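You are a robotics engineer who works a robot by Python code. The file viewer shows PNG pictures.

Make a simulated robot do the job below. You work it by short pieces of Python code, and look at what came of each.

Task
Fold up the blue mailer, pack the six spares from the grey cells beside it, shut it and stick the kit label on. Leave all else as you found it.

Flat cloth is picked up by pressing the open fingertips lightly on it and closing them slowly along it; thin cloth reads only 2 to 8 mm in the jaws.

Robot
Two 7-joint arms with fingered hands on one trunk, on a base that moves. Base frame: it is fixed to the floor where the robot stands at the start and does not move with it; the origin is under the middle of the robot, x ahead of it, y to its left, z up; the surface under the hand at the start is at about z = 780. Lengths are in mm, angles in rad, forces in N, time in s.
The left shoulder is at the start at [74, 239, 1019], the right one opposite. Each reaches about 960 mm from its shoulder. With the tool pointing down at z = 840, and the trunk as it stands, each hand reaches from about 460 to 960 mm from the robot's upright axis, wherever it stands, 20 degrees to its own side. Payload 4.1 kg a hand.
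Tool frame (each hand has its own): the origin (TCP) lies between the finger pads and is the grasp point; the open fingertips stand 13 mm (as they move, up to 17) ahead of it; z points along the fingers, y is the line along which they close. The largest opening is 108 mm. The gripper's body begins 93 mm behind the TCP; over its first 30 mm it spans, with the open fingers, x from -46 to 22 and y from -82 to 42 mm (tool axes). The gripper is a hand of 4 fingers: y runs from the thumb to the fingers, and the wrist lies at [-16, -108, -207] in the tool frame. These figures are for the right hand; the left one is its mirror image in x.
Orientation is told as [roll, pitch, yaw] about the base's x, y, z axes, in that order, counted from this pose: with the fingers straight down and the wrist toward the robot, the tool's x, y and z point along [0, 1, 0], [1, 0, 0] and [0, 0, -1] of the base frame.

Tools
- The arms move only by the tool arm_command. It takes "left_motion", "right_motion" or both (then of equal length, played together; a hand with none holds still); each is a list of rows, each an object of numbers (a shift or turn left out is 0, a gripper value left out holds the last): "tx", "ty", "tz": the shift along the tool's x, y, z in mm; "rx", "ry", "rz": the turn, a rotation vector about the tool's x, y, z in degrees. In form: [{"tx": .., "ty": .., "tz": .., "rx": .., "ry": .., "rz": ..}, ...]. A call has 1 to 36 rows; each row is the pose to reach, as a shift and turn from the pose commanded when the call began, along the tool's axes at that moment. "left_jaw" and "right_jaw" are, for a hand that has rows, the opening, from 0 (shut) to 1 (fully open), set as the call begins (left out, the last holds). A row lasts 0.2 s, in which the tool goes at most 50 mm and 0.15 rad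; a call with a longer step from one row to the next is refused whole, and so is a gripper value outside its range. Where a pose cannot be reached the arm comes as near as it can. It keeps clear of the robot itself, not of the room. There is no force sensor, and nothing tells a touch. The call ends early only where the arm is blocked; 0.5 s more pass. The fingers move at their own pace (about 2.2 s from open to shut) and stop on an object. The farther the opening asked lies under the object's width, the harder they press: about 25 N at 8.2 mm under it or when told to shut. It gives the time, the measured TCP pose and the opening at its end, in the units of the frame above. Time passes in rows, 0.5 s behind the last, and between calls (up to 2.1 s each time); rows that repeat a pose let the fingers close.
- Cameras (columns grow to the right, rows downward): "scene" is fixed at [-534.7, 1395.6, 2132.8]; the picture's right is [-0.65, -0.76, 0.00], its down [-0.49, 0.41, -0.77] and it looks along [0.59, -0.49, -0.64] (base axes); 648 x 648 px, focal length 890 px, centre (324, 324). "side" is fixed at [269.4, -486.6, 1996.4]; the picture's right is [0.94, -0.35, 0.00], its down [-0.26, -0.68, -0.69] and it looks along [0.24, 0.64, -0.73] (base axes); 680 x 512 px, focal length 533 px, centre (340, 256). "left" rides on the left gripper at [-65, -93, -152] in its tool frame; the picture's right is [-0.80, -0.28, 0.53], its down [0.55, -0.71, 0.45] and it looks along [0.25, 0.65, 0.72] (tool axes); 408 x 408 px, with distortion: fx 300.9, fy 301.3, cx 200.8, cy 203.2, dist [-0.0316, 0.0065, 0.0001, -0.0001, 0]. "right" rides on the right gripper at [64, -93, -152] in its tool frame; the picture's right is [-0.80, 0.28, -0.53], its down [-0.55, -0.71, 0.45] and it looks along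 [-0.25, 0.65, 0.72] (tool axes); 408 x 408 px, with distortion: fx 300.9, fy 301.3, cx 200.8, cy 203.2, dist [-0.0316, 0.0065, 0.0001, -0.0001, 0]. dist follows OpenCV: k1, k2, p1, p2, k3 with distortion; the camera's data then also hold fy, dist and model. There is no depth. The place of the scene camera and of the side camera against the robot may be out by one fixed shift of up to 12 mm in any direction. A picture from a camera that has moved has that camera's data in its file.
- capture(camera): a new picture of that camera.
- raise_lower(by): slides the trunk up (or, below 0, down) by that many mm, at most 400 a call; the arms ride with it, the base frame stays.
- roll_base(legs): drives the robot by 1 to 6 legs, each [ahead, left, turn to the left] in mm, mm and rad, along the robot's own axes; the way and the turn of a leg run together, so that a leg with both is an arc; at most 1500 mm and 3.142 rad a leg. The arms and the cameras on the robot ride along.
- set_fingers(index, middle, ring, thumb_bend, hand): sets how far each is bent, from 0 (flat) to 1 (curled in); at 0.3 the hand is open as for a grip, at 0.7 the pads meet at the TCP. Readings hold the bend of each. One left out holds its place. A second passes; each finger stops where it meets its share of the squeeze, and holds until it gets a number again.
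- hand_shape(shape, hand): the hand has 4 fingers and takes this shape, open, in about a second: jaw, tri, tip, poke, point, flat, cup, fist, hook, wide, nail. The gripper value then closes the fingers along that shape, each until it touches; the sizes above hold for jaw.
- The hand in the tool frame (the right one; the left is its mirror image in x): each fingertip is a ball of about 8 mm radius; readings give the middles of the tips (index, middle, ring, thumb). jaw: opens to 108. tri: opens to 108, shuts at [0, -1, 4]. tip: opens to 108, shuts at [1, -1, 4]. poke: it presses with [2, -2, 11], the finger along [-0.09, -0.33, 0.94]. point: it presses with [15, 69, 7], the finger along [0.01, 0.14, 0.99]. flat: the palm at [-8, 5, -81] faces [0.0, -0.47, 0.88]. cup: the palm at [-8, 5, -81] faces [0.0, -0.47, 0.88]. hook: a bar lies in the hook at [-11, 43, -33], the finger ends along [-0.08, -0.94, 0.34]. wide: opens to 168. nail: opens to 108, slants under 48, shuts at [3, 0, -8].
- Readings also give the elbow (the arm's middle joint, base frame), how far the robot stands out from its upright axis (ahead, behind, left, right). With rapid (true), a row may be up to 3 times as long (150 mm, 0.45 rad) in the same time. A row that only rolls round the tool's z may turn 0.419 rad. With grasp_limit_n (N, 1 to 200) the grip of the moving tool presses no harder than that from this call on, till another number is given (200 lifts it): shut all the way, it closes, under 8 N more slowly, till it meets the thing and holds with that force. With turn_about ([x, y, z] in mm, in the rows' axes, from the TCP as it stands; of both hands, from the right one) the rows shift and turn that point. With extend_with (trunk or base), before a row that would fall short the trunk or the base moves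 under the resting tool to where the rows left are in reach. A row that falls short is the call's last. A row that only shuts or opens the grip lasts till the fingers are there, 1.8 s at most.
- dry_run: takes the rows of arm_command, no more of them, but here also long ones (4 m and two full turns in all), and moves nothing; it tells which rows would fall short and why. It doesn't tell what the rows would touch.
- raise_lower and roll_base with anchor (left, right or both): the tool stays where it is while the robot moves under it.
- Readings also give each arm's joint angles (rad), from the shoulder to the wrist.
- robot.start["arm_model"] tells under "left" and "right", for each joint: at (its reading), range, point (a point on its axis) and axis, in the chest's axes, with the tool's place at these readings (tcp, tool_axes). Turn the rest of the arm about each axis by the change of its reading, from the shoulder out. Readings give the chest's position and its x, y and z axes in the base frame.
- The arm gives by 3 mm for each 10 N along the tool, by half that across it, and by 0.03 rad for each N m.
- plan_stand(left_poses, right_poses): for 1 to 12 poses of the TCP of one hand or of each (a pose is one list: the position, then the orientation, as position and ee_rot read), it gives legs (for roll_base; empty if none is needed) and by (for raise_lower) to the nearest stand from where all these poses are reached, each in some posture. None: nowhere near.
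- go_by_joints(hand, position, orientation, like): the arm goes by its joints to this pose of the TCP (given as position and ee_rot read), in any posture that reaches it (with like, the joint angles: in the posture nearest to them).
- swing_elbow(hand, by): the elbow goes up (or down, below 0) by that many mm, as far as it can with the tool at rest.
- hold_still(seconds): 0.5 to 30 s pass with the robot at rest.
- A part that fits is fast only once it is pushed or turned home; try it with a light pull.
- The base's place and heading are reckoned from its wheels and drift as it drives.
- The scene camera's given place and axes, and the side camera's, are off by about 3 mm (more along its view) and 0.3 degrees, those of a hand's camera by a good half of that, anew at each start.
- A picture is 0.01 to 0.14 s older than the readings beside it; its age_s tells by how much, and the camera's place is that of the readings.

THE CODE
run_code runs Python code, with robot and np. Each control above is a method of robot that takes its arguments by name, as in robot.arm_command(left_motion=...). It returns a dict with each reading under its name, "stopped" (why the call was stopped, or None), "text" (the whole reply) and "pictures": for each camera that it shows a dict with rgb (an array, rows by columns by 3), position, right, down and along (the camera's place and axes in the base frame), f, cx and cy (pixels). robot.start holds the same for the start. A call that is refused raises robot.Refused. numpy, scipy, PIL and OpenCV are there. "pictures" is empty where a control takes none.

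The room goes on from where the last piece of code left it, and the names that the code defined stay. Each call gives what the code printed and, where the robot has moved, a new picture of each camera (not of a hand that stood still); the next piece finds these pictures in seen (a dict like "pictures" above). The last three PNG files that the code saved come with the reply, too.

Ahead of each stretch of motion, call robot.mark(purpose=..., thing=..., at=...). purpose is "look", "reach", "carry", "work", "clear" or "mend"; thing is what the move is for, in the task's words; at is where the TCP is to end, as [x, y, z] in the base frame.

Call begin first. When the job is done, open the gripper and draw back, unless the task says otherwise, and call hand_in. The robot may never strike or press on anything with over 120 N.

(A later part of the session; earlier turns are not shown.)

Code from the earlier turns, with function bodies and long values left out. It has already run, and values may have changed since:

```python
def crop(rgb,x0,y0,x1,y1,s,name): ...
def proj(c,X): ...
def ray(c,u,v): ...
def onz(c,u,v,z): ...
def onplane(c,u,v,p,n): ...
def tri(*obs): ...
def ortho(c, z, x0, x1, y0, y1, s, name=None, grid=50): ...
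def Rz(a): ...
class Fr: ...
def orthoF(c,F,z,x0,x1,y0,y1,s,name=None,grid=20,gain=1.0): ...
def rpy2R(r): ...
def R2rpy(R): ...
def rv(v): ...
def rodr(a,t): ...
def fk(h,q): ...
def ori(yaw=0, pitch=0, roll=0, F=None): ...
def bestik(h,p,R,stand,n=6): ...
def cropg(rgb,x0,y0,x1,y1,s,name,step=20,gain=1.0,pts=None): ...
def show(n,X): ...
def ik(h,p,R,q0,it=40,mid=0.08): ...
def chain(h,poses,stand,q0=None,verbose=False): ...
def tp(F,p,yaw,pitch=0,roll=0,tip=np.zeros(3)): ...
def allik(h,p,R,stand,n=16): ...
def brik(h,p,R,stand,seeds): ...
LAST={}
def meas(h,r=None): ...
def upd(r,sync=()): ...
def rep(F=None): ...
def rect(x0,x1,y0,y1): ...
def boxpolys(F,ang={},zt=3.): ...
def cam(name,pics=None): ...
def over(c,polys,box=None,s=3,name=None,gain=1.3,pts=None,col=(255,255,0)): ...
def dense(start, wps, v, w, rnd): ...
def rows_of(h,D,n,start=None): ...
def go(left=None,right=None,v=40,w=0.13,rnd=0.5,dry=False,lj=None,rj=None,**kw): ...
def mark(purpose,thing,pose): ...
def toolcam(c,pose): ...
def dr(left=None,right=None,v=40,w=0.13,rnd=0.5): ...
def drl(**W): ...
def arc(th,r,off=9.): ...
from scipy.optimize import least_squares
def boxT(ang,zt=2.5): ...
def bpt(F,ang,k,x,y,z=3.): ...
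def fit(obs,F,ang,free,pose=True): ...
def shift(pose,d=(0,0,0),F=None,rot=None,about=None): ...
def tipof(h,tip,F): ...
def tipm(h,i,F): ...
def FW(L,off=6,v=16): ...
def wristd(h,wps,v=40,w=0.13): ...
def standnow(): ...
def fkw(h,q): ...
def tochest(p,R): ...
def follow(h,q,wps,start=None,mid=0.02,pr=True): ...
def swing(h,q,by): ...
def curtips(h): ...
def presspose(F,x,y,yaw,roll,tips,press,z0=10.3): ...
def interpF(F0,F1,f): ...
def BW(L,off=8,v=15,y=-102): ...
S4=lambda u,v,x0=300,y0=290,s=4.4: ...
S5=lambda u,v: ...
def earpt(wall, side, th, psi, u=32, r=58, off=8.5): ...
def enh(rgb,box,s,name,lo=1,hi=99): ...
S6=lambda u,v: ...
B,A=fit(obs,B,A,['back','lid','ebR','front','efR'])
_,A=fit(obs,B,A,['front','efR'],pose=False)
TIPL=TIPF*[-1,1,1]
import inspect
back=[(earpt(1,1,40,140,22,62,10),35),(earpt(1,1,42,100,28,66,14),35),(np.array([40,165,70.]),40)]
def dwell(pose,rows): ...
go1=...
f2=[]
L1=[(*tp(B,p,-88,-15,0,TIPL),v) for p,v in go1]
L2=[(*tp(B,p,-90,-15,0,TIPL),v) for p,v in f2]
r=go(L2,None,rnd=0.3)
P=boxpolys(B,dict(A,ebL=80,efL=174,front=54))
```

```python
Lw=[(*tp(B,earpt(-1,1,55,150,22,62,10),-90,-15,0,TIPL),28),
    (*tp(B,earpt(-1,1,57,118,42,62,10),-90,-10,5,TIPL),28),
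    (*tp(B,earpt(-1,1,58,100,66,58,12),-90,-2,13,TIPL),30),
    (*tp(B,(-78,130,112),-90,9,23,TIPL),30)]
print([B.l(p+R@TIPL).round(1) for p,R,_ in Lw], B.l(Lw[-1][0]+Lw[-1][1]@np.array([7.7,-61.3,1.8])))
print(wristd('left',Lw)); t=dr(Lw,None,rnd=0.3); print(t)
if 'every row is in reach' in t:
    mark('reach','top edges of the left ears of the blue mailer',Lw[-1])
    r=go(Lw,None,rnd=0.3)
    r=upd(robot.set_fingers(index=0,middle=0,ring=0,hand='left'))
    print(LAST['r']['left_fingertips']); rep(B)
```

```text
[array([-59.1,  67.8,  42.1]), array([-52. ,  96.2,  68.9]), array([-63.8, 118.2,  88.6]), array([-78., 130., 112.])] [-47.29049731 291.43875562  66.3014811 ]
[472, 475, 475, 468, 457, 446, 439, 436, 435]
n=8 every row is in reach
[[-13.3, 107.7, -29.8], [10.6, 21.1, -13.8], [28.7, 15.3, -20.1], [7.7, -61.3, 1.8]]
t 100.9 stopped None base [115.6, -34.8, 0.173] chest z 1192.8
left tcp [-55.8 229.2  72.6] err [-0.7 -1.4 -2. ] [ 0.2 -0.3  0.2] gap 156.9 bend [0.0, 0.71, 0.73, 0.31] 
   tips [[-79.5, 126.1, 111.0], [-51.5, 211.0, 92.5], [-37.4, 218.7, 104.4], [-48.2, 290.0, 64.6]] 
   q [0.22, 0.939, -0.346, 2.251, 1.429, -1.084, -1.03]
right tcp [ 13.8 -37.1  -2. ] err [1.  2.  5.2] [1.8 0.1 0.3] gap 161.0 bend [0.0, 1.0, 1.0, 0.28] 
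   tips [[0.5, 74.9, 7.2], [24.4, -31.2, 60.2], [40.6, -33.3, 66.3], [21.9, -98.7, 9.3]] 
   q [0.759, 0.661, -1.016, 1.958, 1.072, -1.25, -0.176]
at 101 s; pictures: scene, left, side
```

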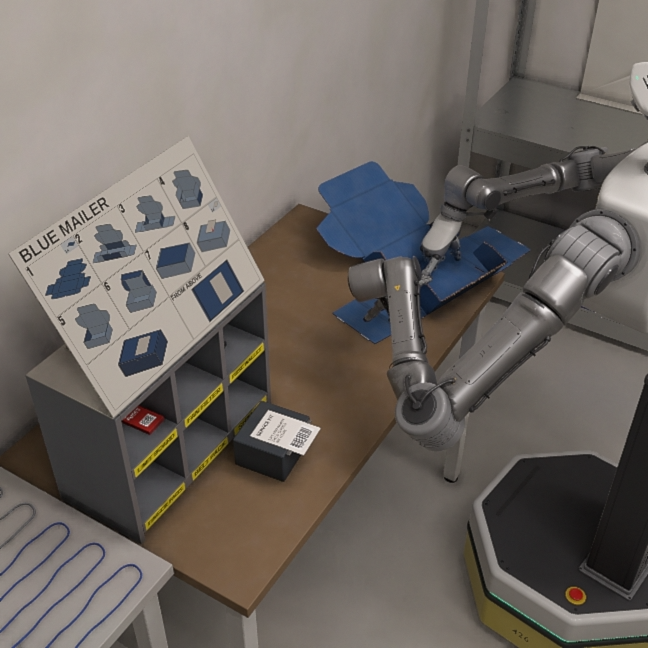

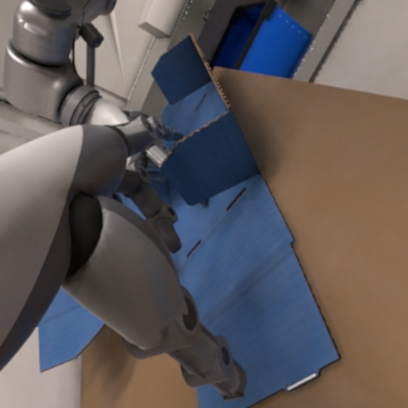

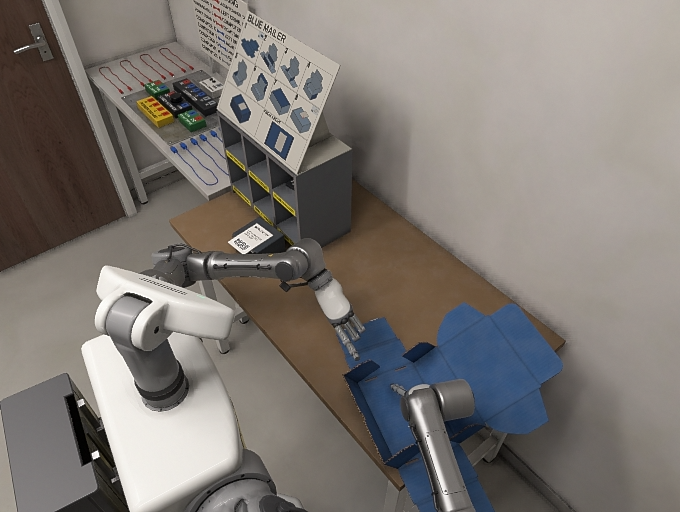

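```python
r=upd(robot.hold_still(seconds=2.0))
print(LAST['r']['left_fingertips'],LAST['r']['right_fingertips']); rep(B)
A.update(ebL=97,efL=92,front=57,lid=-9)
P=boxpolys(B,A)
pics={n:robot.capture(camera=n)['pictures'][n] for n in ('scene','side','left','right')}
over(cam('left',pics),P,None,3,'a.png'); over(cam('right',pics),P,None,3,'b.png'); over(cam('side',pics),P,(310,280,580,512),4,'c.png');
```

```text
[[-13.3, 107.7, -29.8], [11.2, 83.8, -8.4], [33.6, 78.1, -13.8], [7.7, -61.3, 1.8]] [[12.8, 107.9, -31.5], [-10.6, -6.7, -62.1], [-26.8, -10.1, -67.7], [-7.8, -62.6, 1.3]]
t 102.9 stopped None base [115.6, -34.8, 0.173] chest z 1192.8
left tcp [-55.5 229.7  72.1] err [-0.4 -1.  -2.5] [ 0.2 -0.3  0.2] gap 157.0 bend [0.0, 0.19, 0.21, 0.22] 
   tips [[-79.2, 126.6, 110.5], [-48.3, 148.8, 97.0], [-29.9, 156.6, 109.7], [-47.9, 290.5, 64.1]] 
   q [0.22, 0.939, -0.346, 2.25, 1.431, -1.084, -1.031]
right tcp [ 13.8 -37.   -2. ] err [1.  2.1 5.2] [1.8 0.1 0.3] gap 161.0 bend [0.0, 1.0, 1.0, 0.28] 
   tips [[0.5, 75.0, 7.2], [24.4, -31.1, 60.2], [40.6, -33.2, 66.3], [21.9, -98.6, 9.3]] 
   q [0.759, 0.661, -1.016, 1.958, 1.07, -1.25, -0.176]
at 103 s; pictures: scene, side, a.png, b.png, c.png
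```

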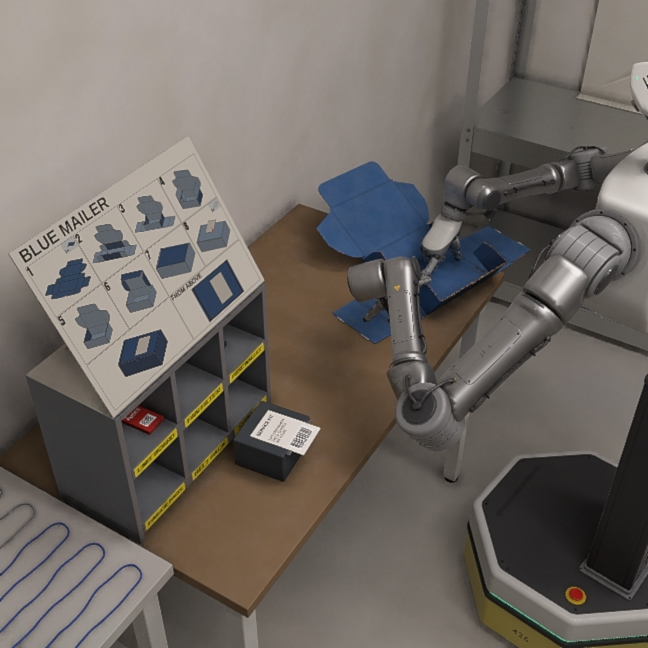

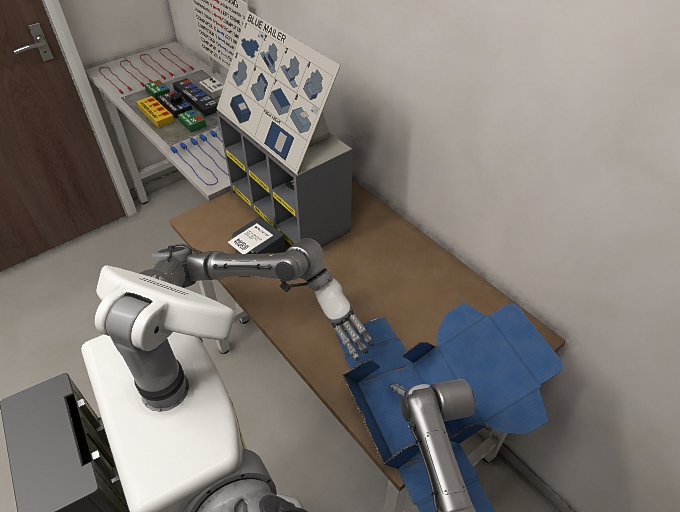

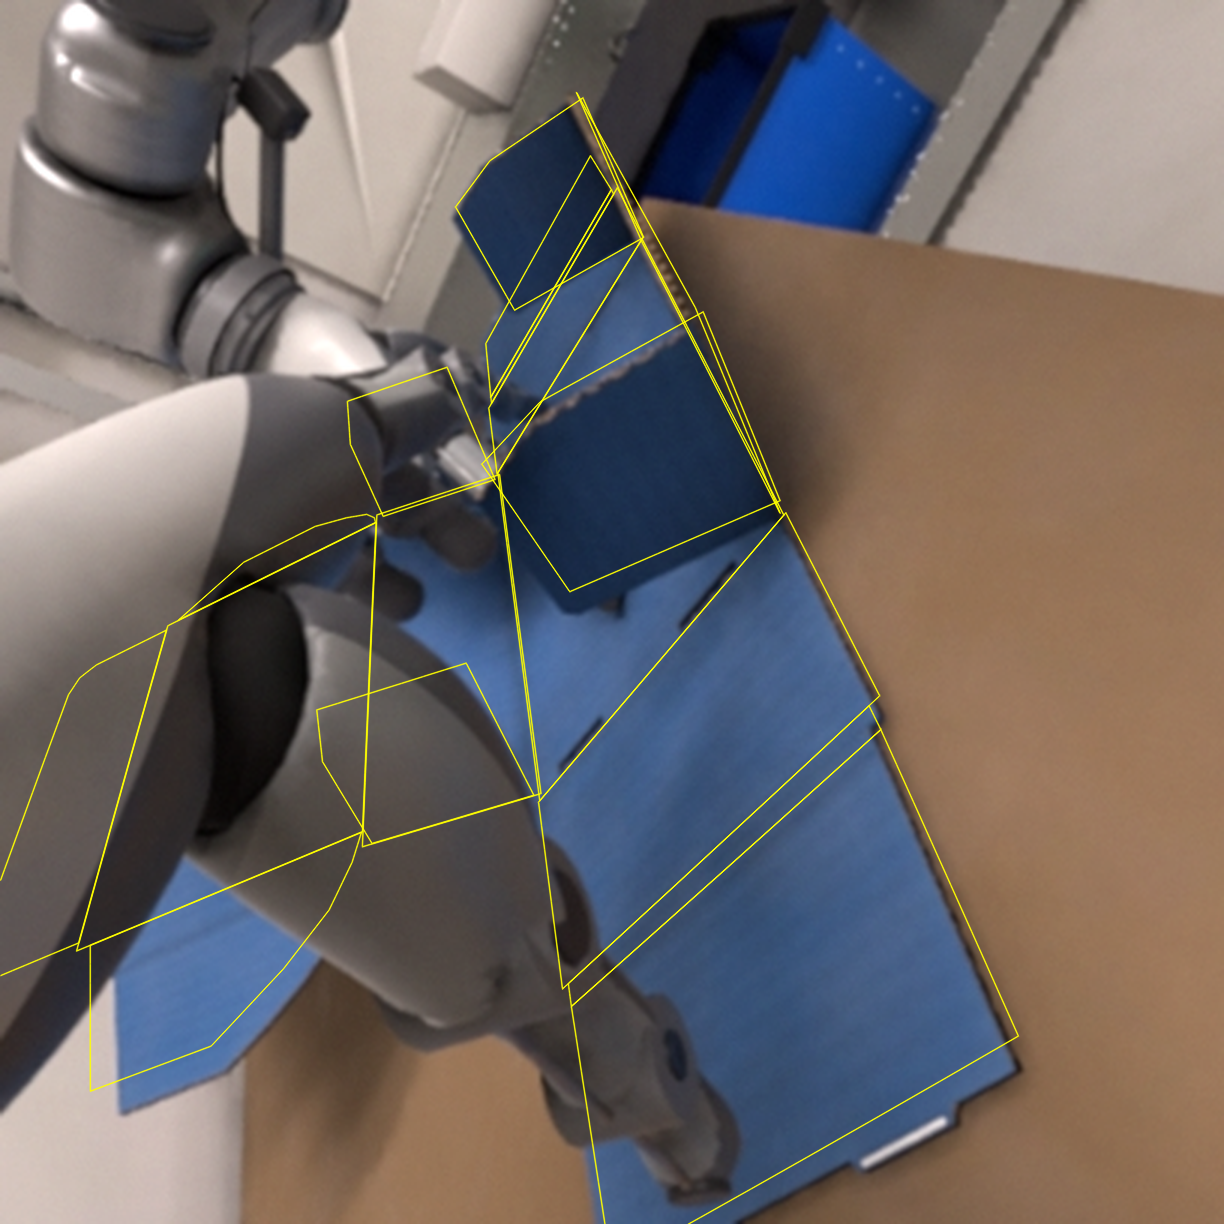

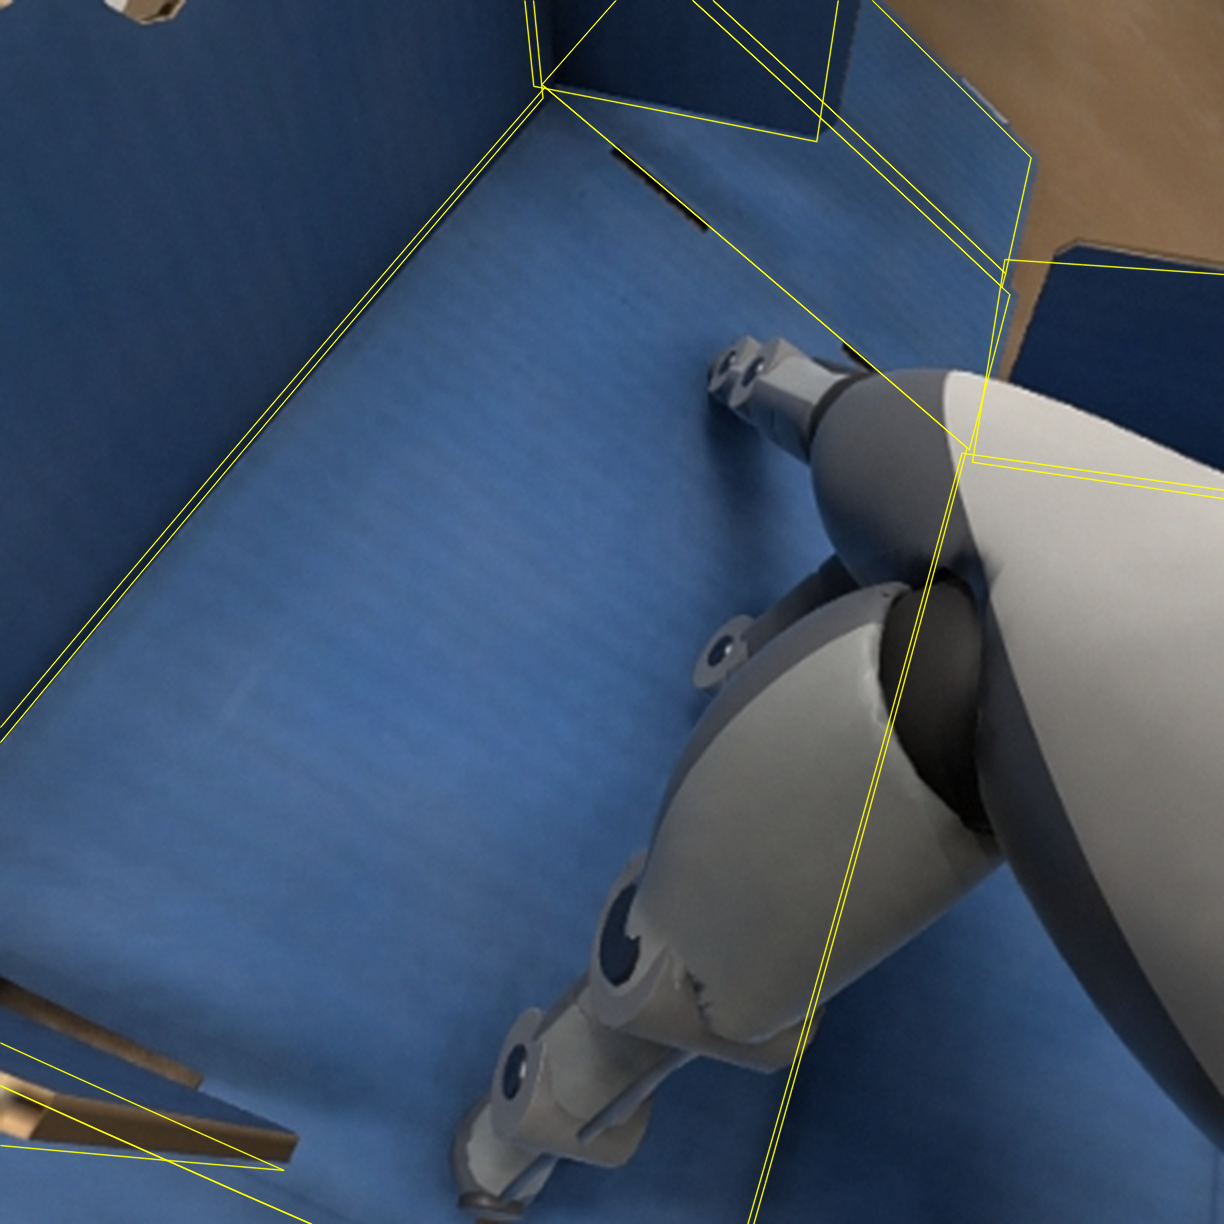

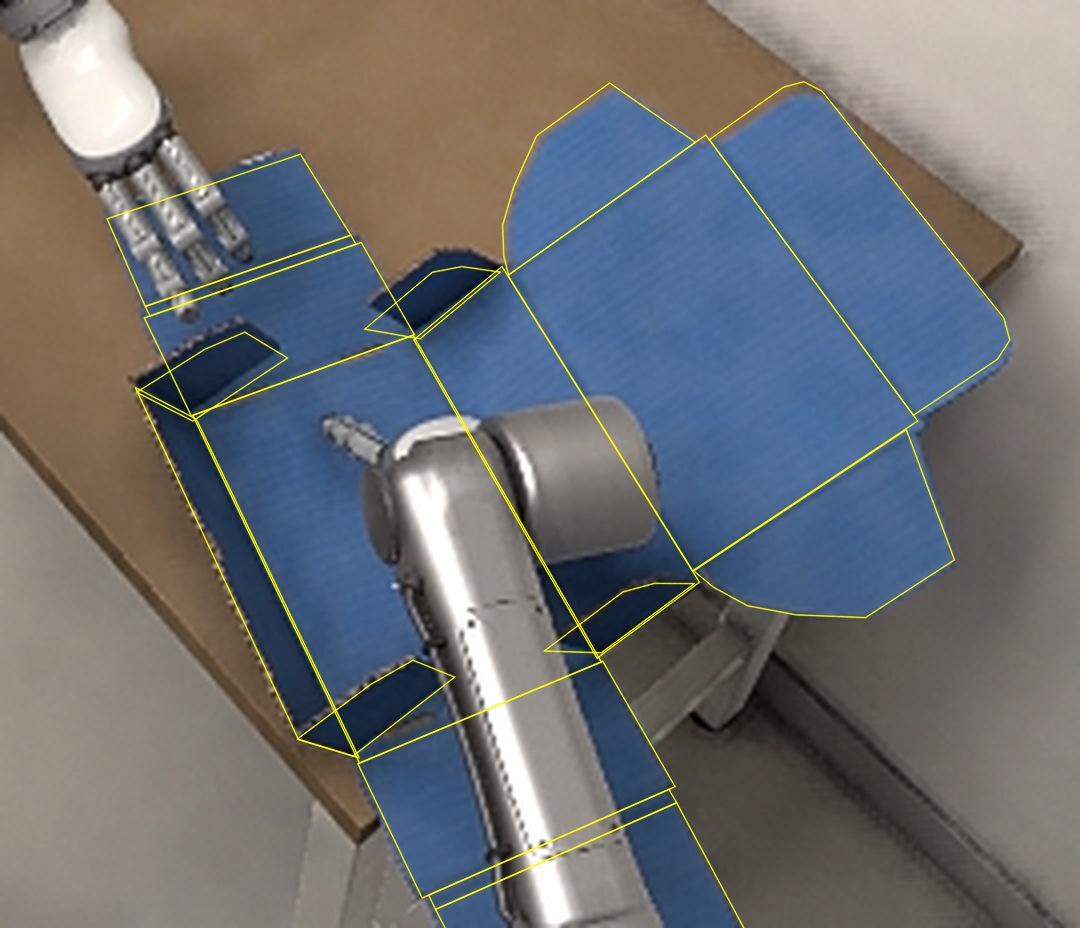

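```python
cr=cam('right',pics);cl=cam('left',pics);cs=cam('side',pics)
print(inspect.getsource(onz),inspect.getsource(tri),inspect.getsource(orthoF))
for nm,c,uvs,s,o in (('R',cr,[(611,152),(706,231),(841,347),(203,1085),(1035,160),(1016,294)],3,(0,0)),('L',cl,[(735,565),(683,626),(600,719),(561,767),(1020,1071),(886,717)],3,(0,0)),('S',cs,[(106,217),(301,149),(145,315),(365,238)],4,(310,280))):
    for uv in uvs: print(nm,uv,B.l(onz(c,np.array(uv)/s+o,782.6)).round(1))
```

```text
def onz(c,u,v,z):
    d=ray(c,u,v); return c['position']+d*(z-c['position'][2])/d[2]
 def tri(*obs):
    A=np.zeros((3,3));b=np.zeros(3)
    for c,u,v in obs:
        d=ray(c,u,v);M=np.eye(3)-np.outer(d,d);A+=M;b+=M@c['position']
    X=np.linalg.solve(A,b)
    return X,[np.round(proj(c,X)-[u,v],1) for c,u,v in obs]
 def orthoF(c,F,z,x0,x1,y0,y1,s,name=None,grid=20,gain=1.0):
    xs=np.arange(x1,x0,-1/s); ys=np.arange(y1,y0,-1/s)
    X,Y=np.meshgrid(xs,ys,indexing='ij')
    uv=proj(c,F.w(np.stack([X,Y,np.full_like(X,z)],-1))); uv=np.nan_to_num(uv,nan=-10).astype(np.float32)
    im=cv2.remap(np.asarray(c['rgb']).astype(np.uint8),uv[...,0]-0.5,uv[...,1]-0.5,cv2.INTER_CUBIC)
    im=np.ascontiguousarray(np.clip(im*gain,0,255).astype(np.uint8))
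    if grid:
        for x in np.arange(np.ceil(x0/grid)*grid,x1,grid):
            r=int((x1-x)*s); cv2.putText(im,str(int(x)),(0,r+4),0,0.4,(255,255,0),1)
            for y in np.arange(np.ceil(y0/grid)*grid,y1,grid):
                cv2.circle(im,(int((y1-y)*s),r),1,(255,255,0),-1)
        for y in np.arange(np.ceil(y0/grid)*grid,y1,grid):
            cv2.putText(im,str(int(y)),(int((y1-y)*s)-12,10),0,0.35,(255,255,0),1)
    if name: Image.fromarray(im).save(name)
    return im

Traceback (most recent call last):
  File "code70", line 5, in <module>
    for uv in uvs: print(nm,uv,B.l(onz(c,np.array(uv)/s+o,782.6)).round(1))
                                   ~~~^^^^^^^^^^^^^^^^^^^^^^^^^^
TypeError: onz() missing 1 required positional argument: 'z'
at 103 s; pictures: none, as the robot has not moved
```

```python
def bp(c,uvs,s,o=(0,0),z=2.6,F=None):
    F=F or B
    for uv in uvs: print(uv,F.l(onz(c,*(np.array(uv)/s+o),780+z)).round(1))
print('R');bp(cr,[(611,152),(706,231),(841,347),(203,1085),(1035,160),(1016,294)],3)
print('L');bp(cl,[(735,565),(683,626),(600,719),(561,767),(1020,1071),(886,717)],3)
print('S');bp(cs,[(106,217),(301,149),(145,315),(365,238)],4,(310,280))
orthoF(cs,B,2.6,-130,130,-290,300,2.5,'a.png',gain=1.4);
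```

```text
R
(611, 152) [-55.7 117.1   2.6]
(706, 231) [-23.  117.5   2.6]
(841, 347) [ 27.8 117.2   2.6]
(203, 1085) [ -24.4 -109.2    2.6]
(1035, 160) [ 76.1 282.7   2.6]
(1016, 294) [ 83.  201.6   2.6]
L
(735, 565) [-54.1 116.7   2.6]
(683, 626) [-23.7 116.6   2.6]
(600, 719) [ 31.2 114.7   2.6]
(561, 767) [ 61.2 115.6   2.6]
(1020, 1071) [-70.3 286.3   2.6]
(886, 717) [-78.7 204.1   2.6]
S
(106, 217) [-73.5 282.4   2.6]
(301, 149) [ 76.  284.8   2.6]
(145, 315) [-78.6 199.7   2.6]
(365, 238) [ 84.2 200.1   2.6]
at 103 s; pictures: a.png
```

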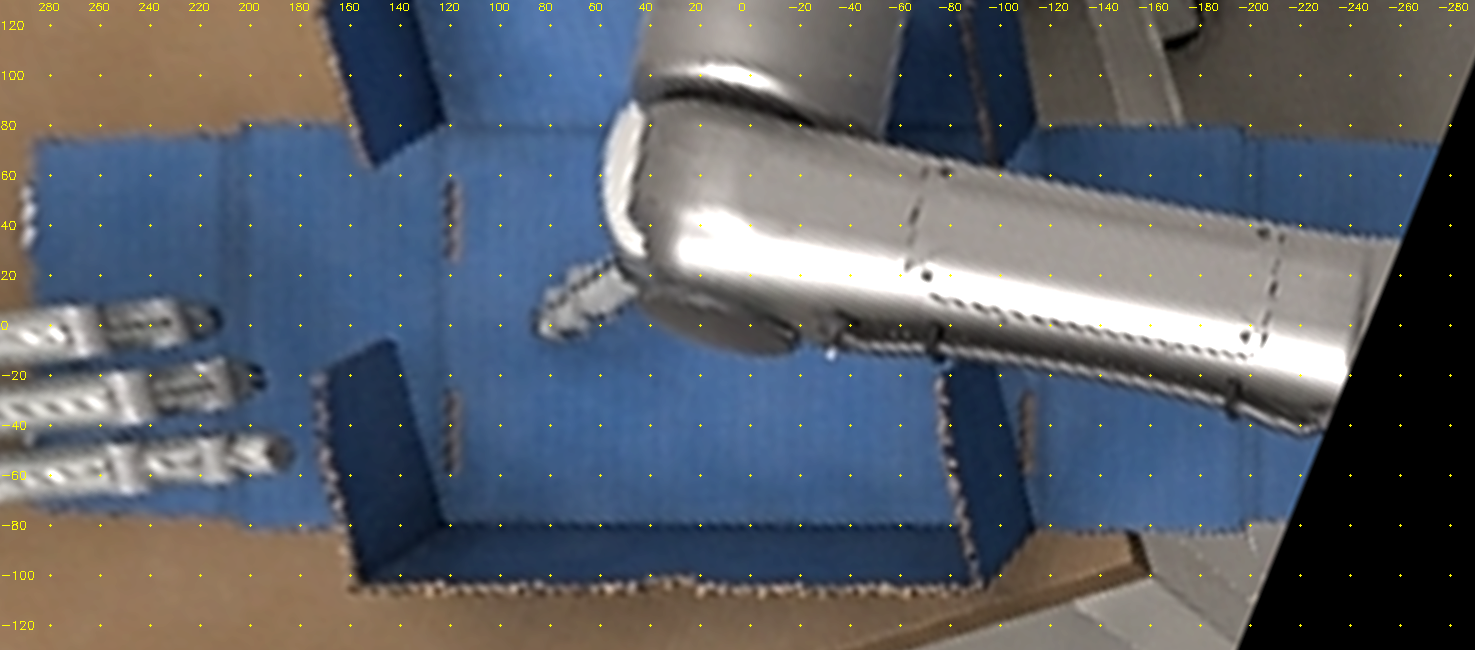

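```python
o=B.w([1.3,3.8,0]); B=Fr(o[0],o[1],1.29); A.update(front=57,efL=90,ebL=90,lid=-11)
IC=np.array([-10.8,71.,-47.8]); THL=np.array([7.7,-61.3,1.8])
def earc(wall,th,u,w,y):
    t=np.radians(th); return np.array([wall*(79+u*np.cos(t)-w*np.sin(t)),y,1.3+u*np.sin(t)+w*np.cos(t)])
def pitch_for(pt,yaw,roll,tip,other,z):
    ps=np.arange(-30,45,0.1); e=[abs((B.l(tp(B,pt,yaw,p,roll,tip)[0]+ori(yaw,p,roll,B)@other))[2]-z) for p in ps]; return ps[int(np.argmin(e))]
fin=np.array([-22,107,72.5]); pf=pitch_for(fin,-90,24,IC,THL,7.); print(pf)
W=[((-90,122,106),10,24,28),(earc(-1,58,81,44,116),10,24,14),(earc(-1,70,77,44,113),10,24,14),(earc(-1,80,75,44,110),10,24,14),(earc(-1,90,74.5,44,107),10,24,12),((-23,107,73.5),pf-3,24,10),(fin,pf,24,4)]
Lw=[(*tp(B,p,-90,pt,ro,IC),v) for p,pt,ro,v in W]
for p,R,_ in Lw: print(B.l(p+R@IC).round(1),'tip',B.l(p+R@TIPL).round(1),'ring',B.l(p+R@[32,68,-52]).round(1),'thumb',B.l(p+R@THL).round(1))
print(wristd('left',Lw)); print(dr(Lw,None,rnd=0.4))
```

```text
12.500000000000604
[-90. 122. 106.] tip [-84.   85.   93.8] ring [-52.6 128.6 126.4] thumb [-52.9 245.7  45.8]
[-84.6 116.   93.3] tip [-78.6  79.   81.1] ring [-47.2 122.6 113.7] thumb [-47.5 239.7  33.1]
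[-64.  113.   88.7] tip [-58.   76.   76.5] ring [-26.6 119.6 109.1] thumb [-26.9 236.7  28.5]
[-48.7 110.   82.8] tip [-42.7  73.   70.6] ring [-11.3 116.6 103.2] thumb [-11.6 233.7  22.6]
[-35.  107.   75.8] tip [-29.   70.   63.6] ring [  2.4 113.6  96.2] thumb [  2.1 230.7  15.6]
[-23.  107.   73.5] tip [-17.   70.1  61. ] ring [ 14.4 113.5  94. ] thumb [ 14.1 231.2  14.4]
[-22.  107.   72.5] tip [-16.   69.5  61.9] ring [ 15.4 114.5  92.6] thumb [ 15.1 228.    7. ]
[434, 429, 426, 432, 443, 455, 467, 477, 486, 493, 497, 497]
n=12 every row is in reach
at 103 s; pictures: scene, side
```

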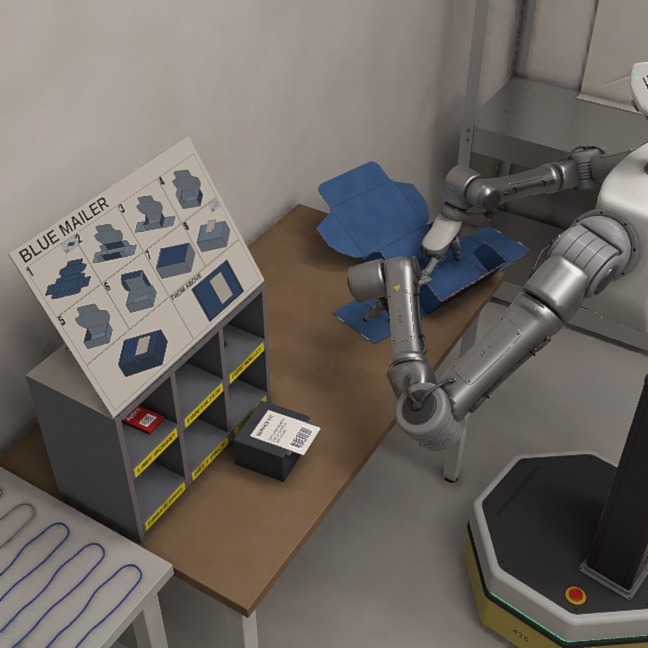

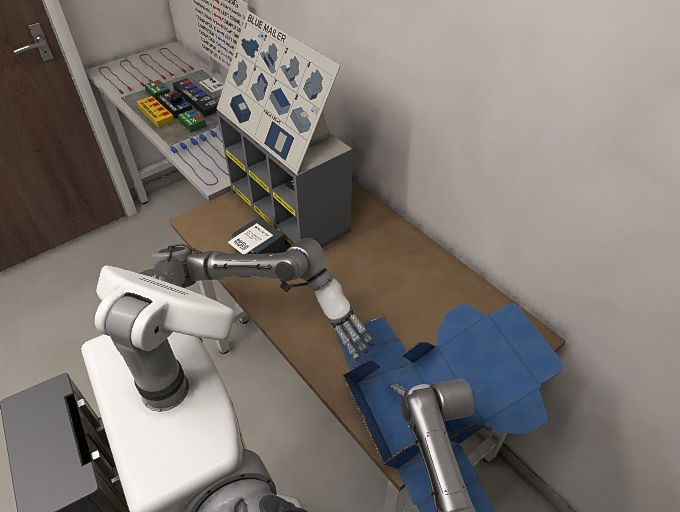

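```python
r=upd(robot.hold_still(seconds=0.7))
mark('work','front wall of the blue mailer',Lw[4])
r=go(Lw[:5],None,rnd=0.4)
print(LAST['r']['left_fingertips']); rep(B)
def shots(A,box=(310,280,580,512),F=None,names=('left','right','side')):
    global pics
    P=boxpolys(F or B,A) if A is not None else None
    pics={n:robot.capture(camera=n)['pictures'][n] for n in ('scene','side','left','right')}
    for n,f in zip(names,'abc'):
        if n=='side': over(cam(n,pics),P,box,4,f+'.png')
        elif n=='scene': over(cam(n,pics),P,(280,120,580,400),4,f+'.png')
        else: over(cam(n,pics),P,None,2.5,f+'.png')
shots(dict(A,front=90,efL=100))
```

```text
[[-15.0, 108.5, -34.6], [12.2, 114.3, -19.4], [34.9, 106.3, -25.6], [7.7, -61.3, 1.8]]
t 105.9 stopped None base [115.6, -34.8, 0.173] chest z 1194.1
left tcp [ -7.  169.   22.5] err [-1.3 -1.1 -2.3] [ 0.   0.1 -0.1] gap 160.3 bend [0.0, 0.0, 0.0, 0.3] 
   tips [[-34.9, 66.6, 66.5], [-3.9, 60.3, 64.6], [14.4, 70.8, 77.9], [0.9, 229.6, 13.3]] 
   q [0.311, 0.747, -0.499, 2.084, 1.272, -1.049, -1.056]
right tcp [ 12.5 -40.9  -2. ] err [1.  2.  5.2] [1.8 0.1 0.3] gap 161.0 bend [0.0, 1.0, 1.0, 0.28] 
   tips [[-0.8, 71.1, 7.2], [23.1, -35.0, 60.2], [39.3, -37.1, 66.3], [20.6, -102.5, 9.3]] 
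   q [0.757, 0.661, -1.018, 1.957, 1.068, -1.248, -0.176]
at 107 s; pictures: scene, left, side, a.png, b.png, c.png
```

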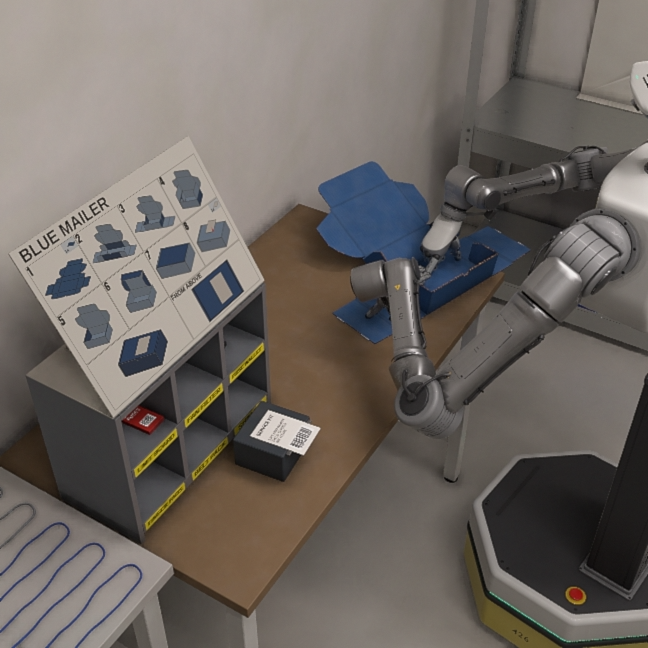

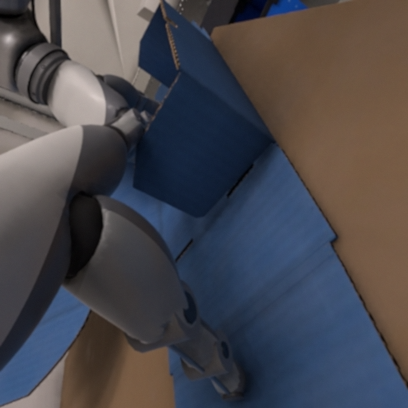

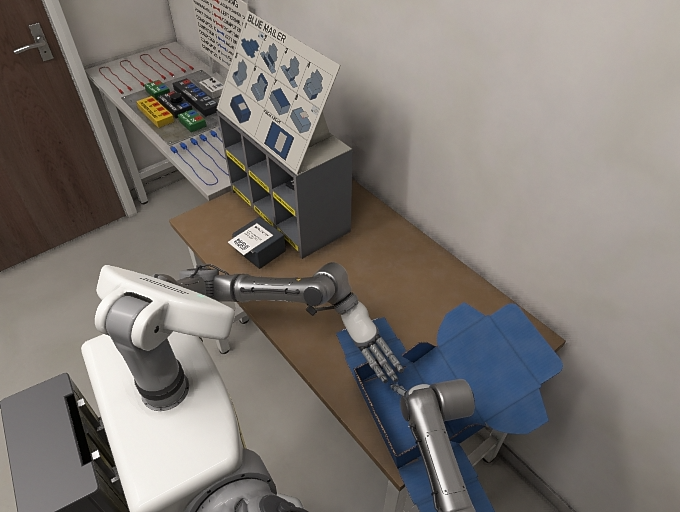

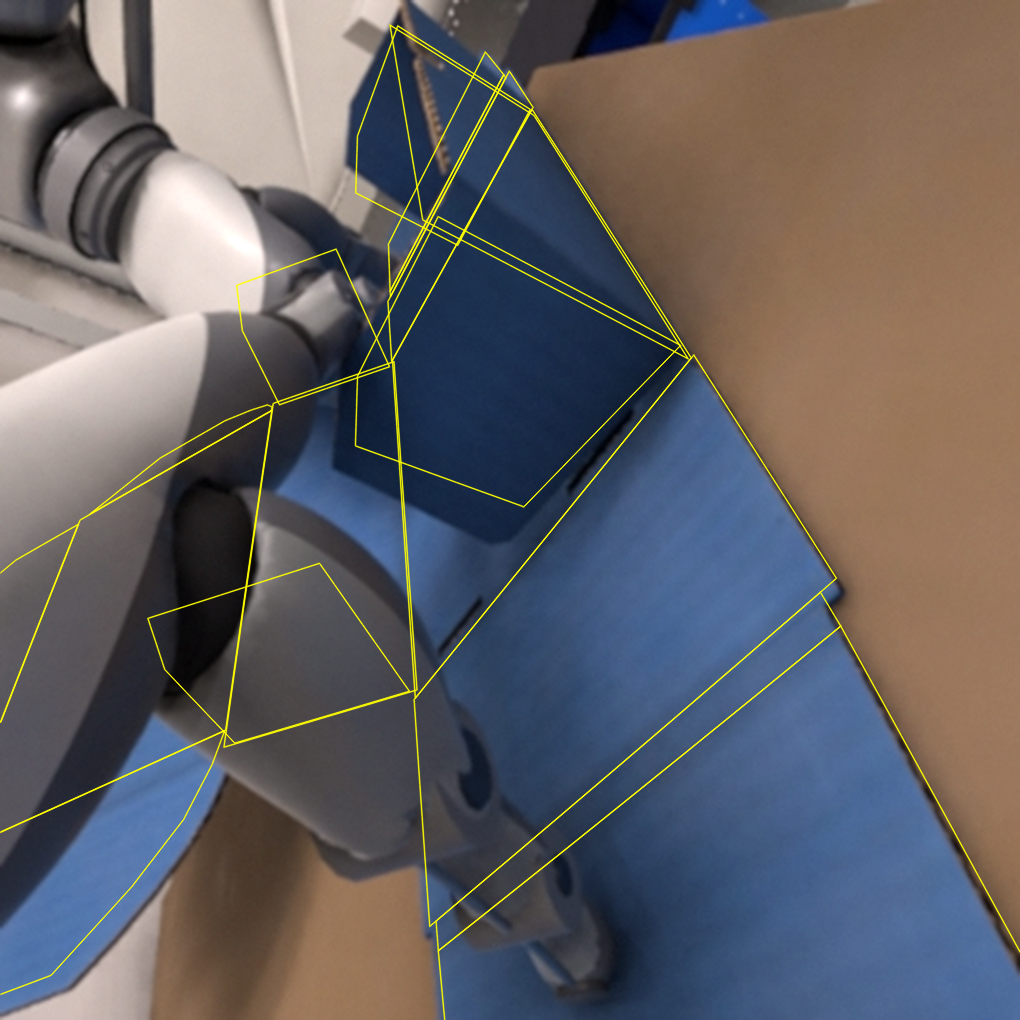

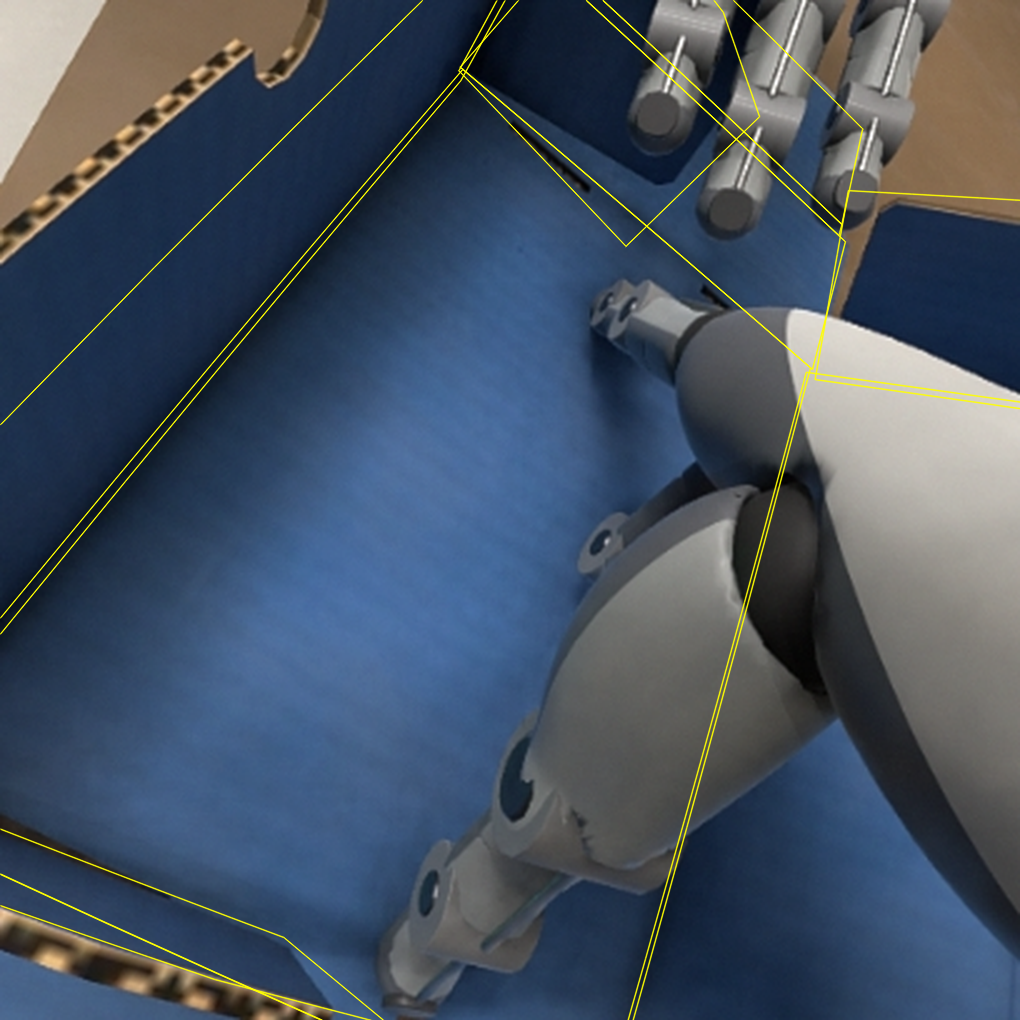

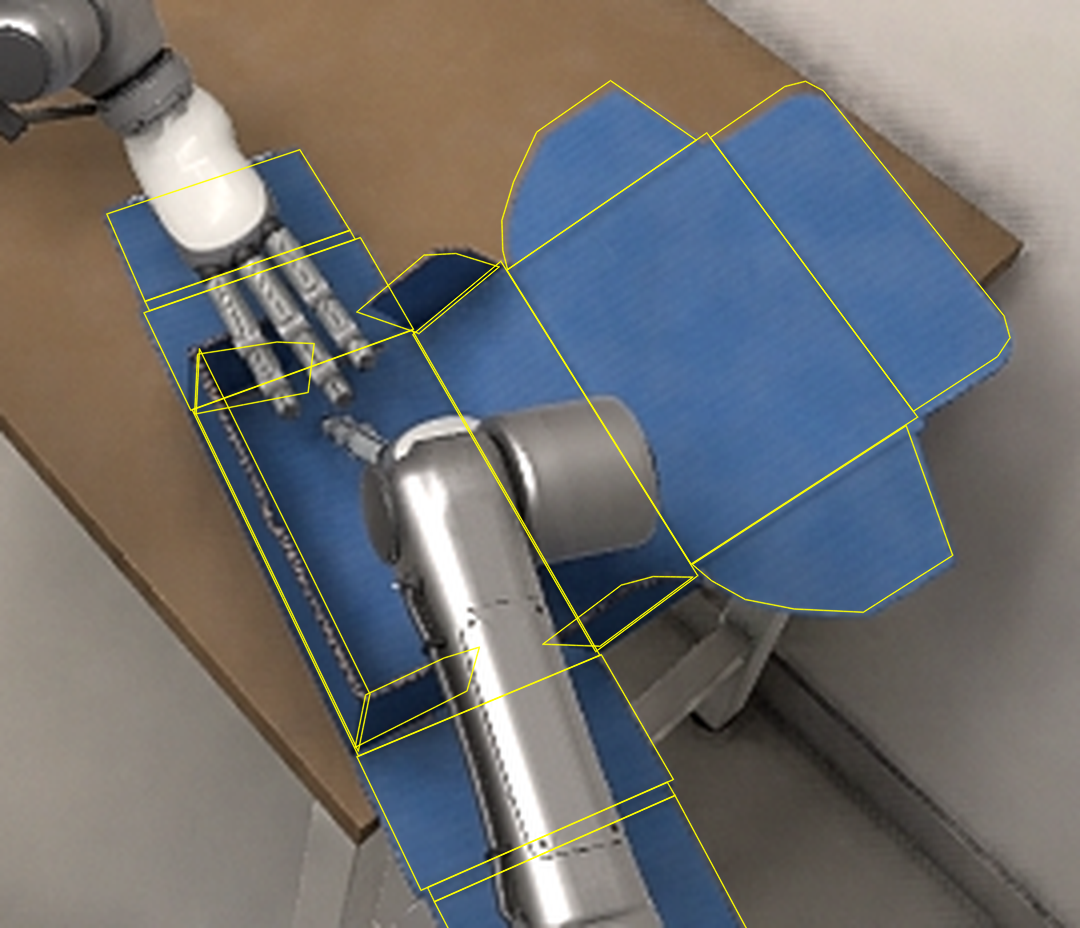

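```python
cl=cam('left',pics);cr=cam('right',pics);cs=cam('side',pics)
def recam(c,X,UV,free6=False):
    def mk(v):
        d=dict(c);Q=rv(v[:3]*0.01)
        for k in ('right','down','along'): d[k]=Q@c[k]
        d['position']=c['position']+v[3:]; return d
    s=least_squares(lambda v: np.r_[(proj(mk(v),X)-UV).ravel(),v[:3]*1.0,v[3:]*0.3],np.zeros(6))
    print('rot(0.01rad)',s.x[:3].round(2),'shift',s.x[3:].round(1),'res',s.fun[:-6].round(1)); return mk(s.x)
X=B.w(np.array([[-57,113,2.6],[-25,113,2.6],[26,113,2.6],[57,113,2.6],[-80,198,2.6],[-80,-119.5,2.6]]))
UV=np.array([(632,412),(570,492),(480,599),(440,651),(843,597),(529,108)])/2.5
cl2=recam(cl,X,UV)
obs=[(cr,'efL',(-82.5,190),(660/2.5,183/2.5)),(cl2,'efL',(-82.5,190,0),(503/2.5,543/2.5)),(cl2,'efL',(-141,191.5,0),(333/2.5,467/2.5)),(cl2,'front',(-157,116.5,1),(447/2.5,170/2.5)),(cs,'front',(-157,116.5,1),(310+190/4,280+350/4)),(cs,'front',(-157,-116.5,1),(310+361/4,280+696/4))]
G,a=fit(obs,B,dict(A,front=85,efL=88),['front','efL'],pose=False)
over(cl2,boxpolys(B,a),None,2.5,'a.png');crop(cr['rgb'],200,0,408,150,6,'b.png');crop(cs['rgb'],345,320,425,400,12,'c.png')
```

```text
rot(0.01rad) [0.76 0.71 0.41] shift [-0.3 -4.   1. ] res [ 0.6  0.8 -0.6  0.8  0.9  0.3 -0.6  1.1 -0.5 -1.5  0.7 -1.1]
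Fr(641.3,30.4,1.29,780.0) {'front': 82.3, 'efL': 85.8, 'efR': 93.9, 'back': 42.4, 'flR': -18.0, 'lid': -11.0, 'ebR': 86.0, 'flL': 0.0, 'ebL': 90.0, 'tuck': 0.0} res [-0.9, 3.2, 1.7, 1.4, -1.2, 0.1, 1.5, 0.9, -3.8, 2.2, -4.5, 2.4]
at 107 s; pictures: a.png, b.png, c.png
```

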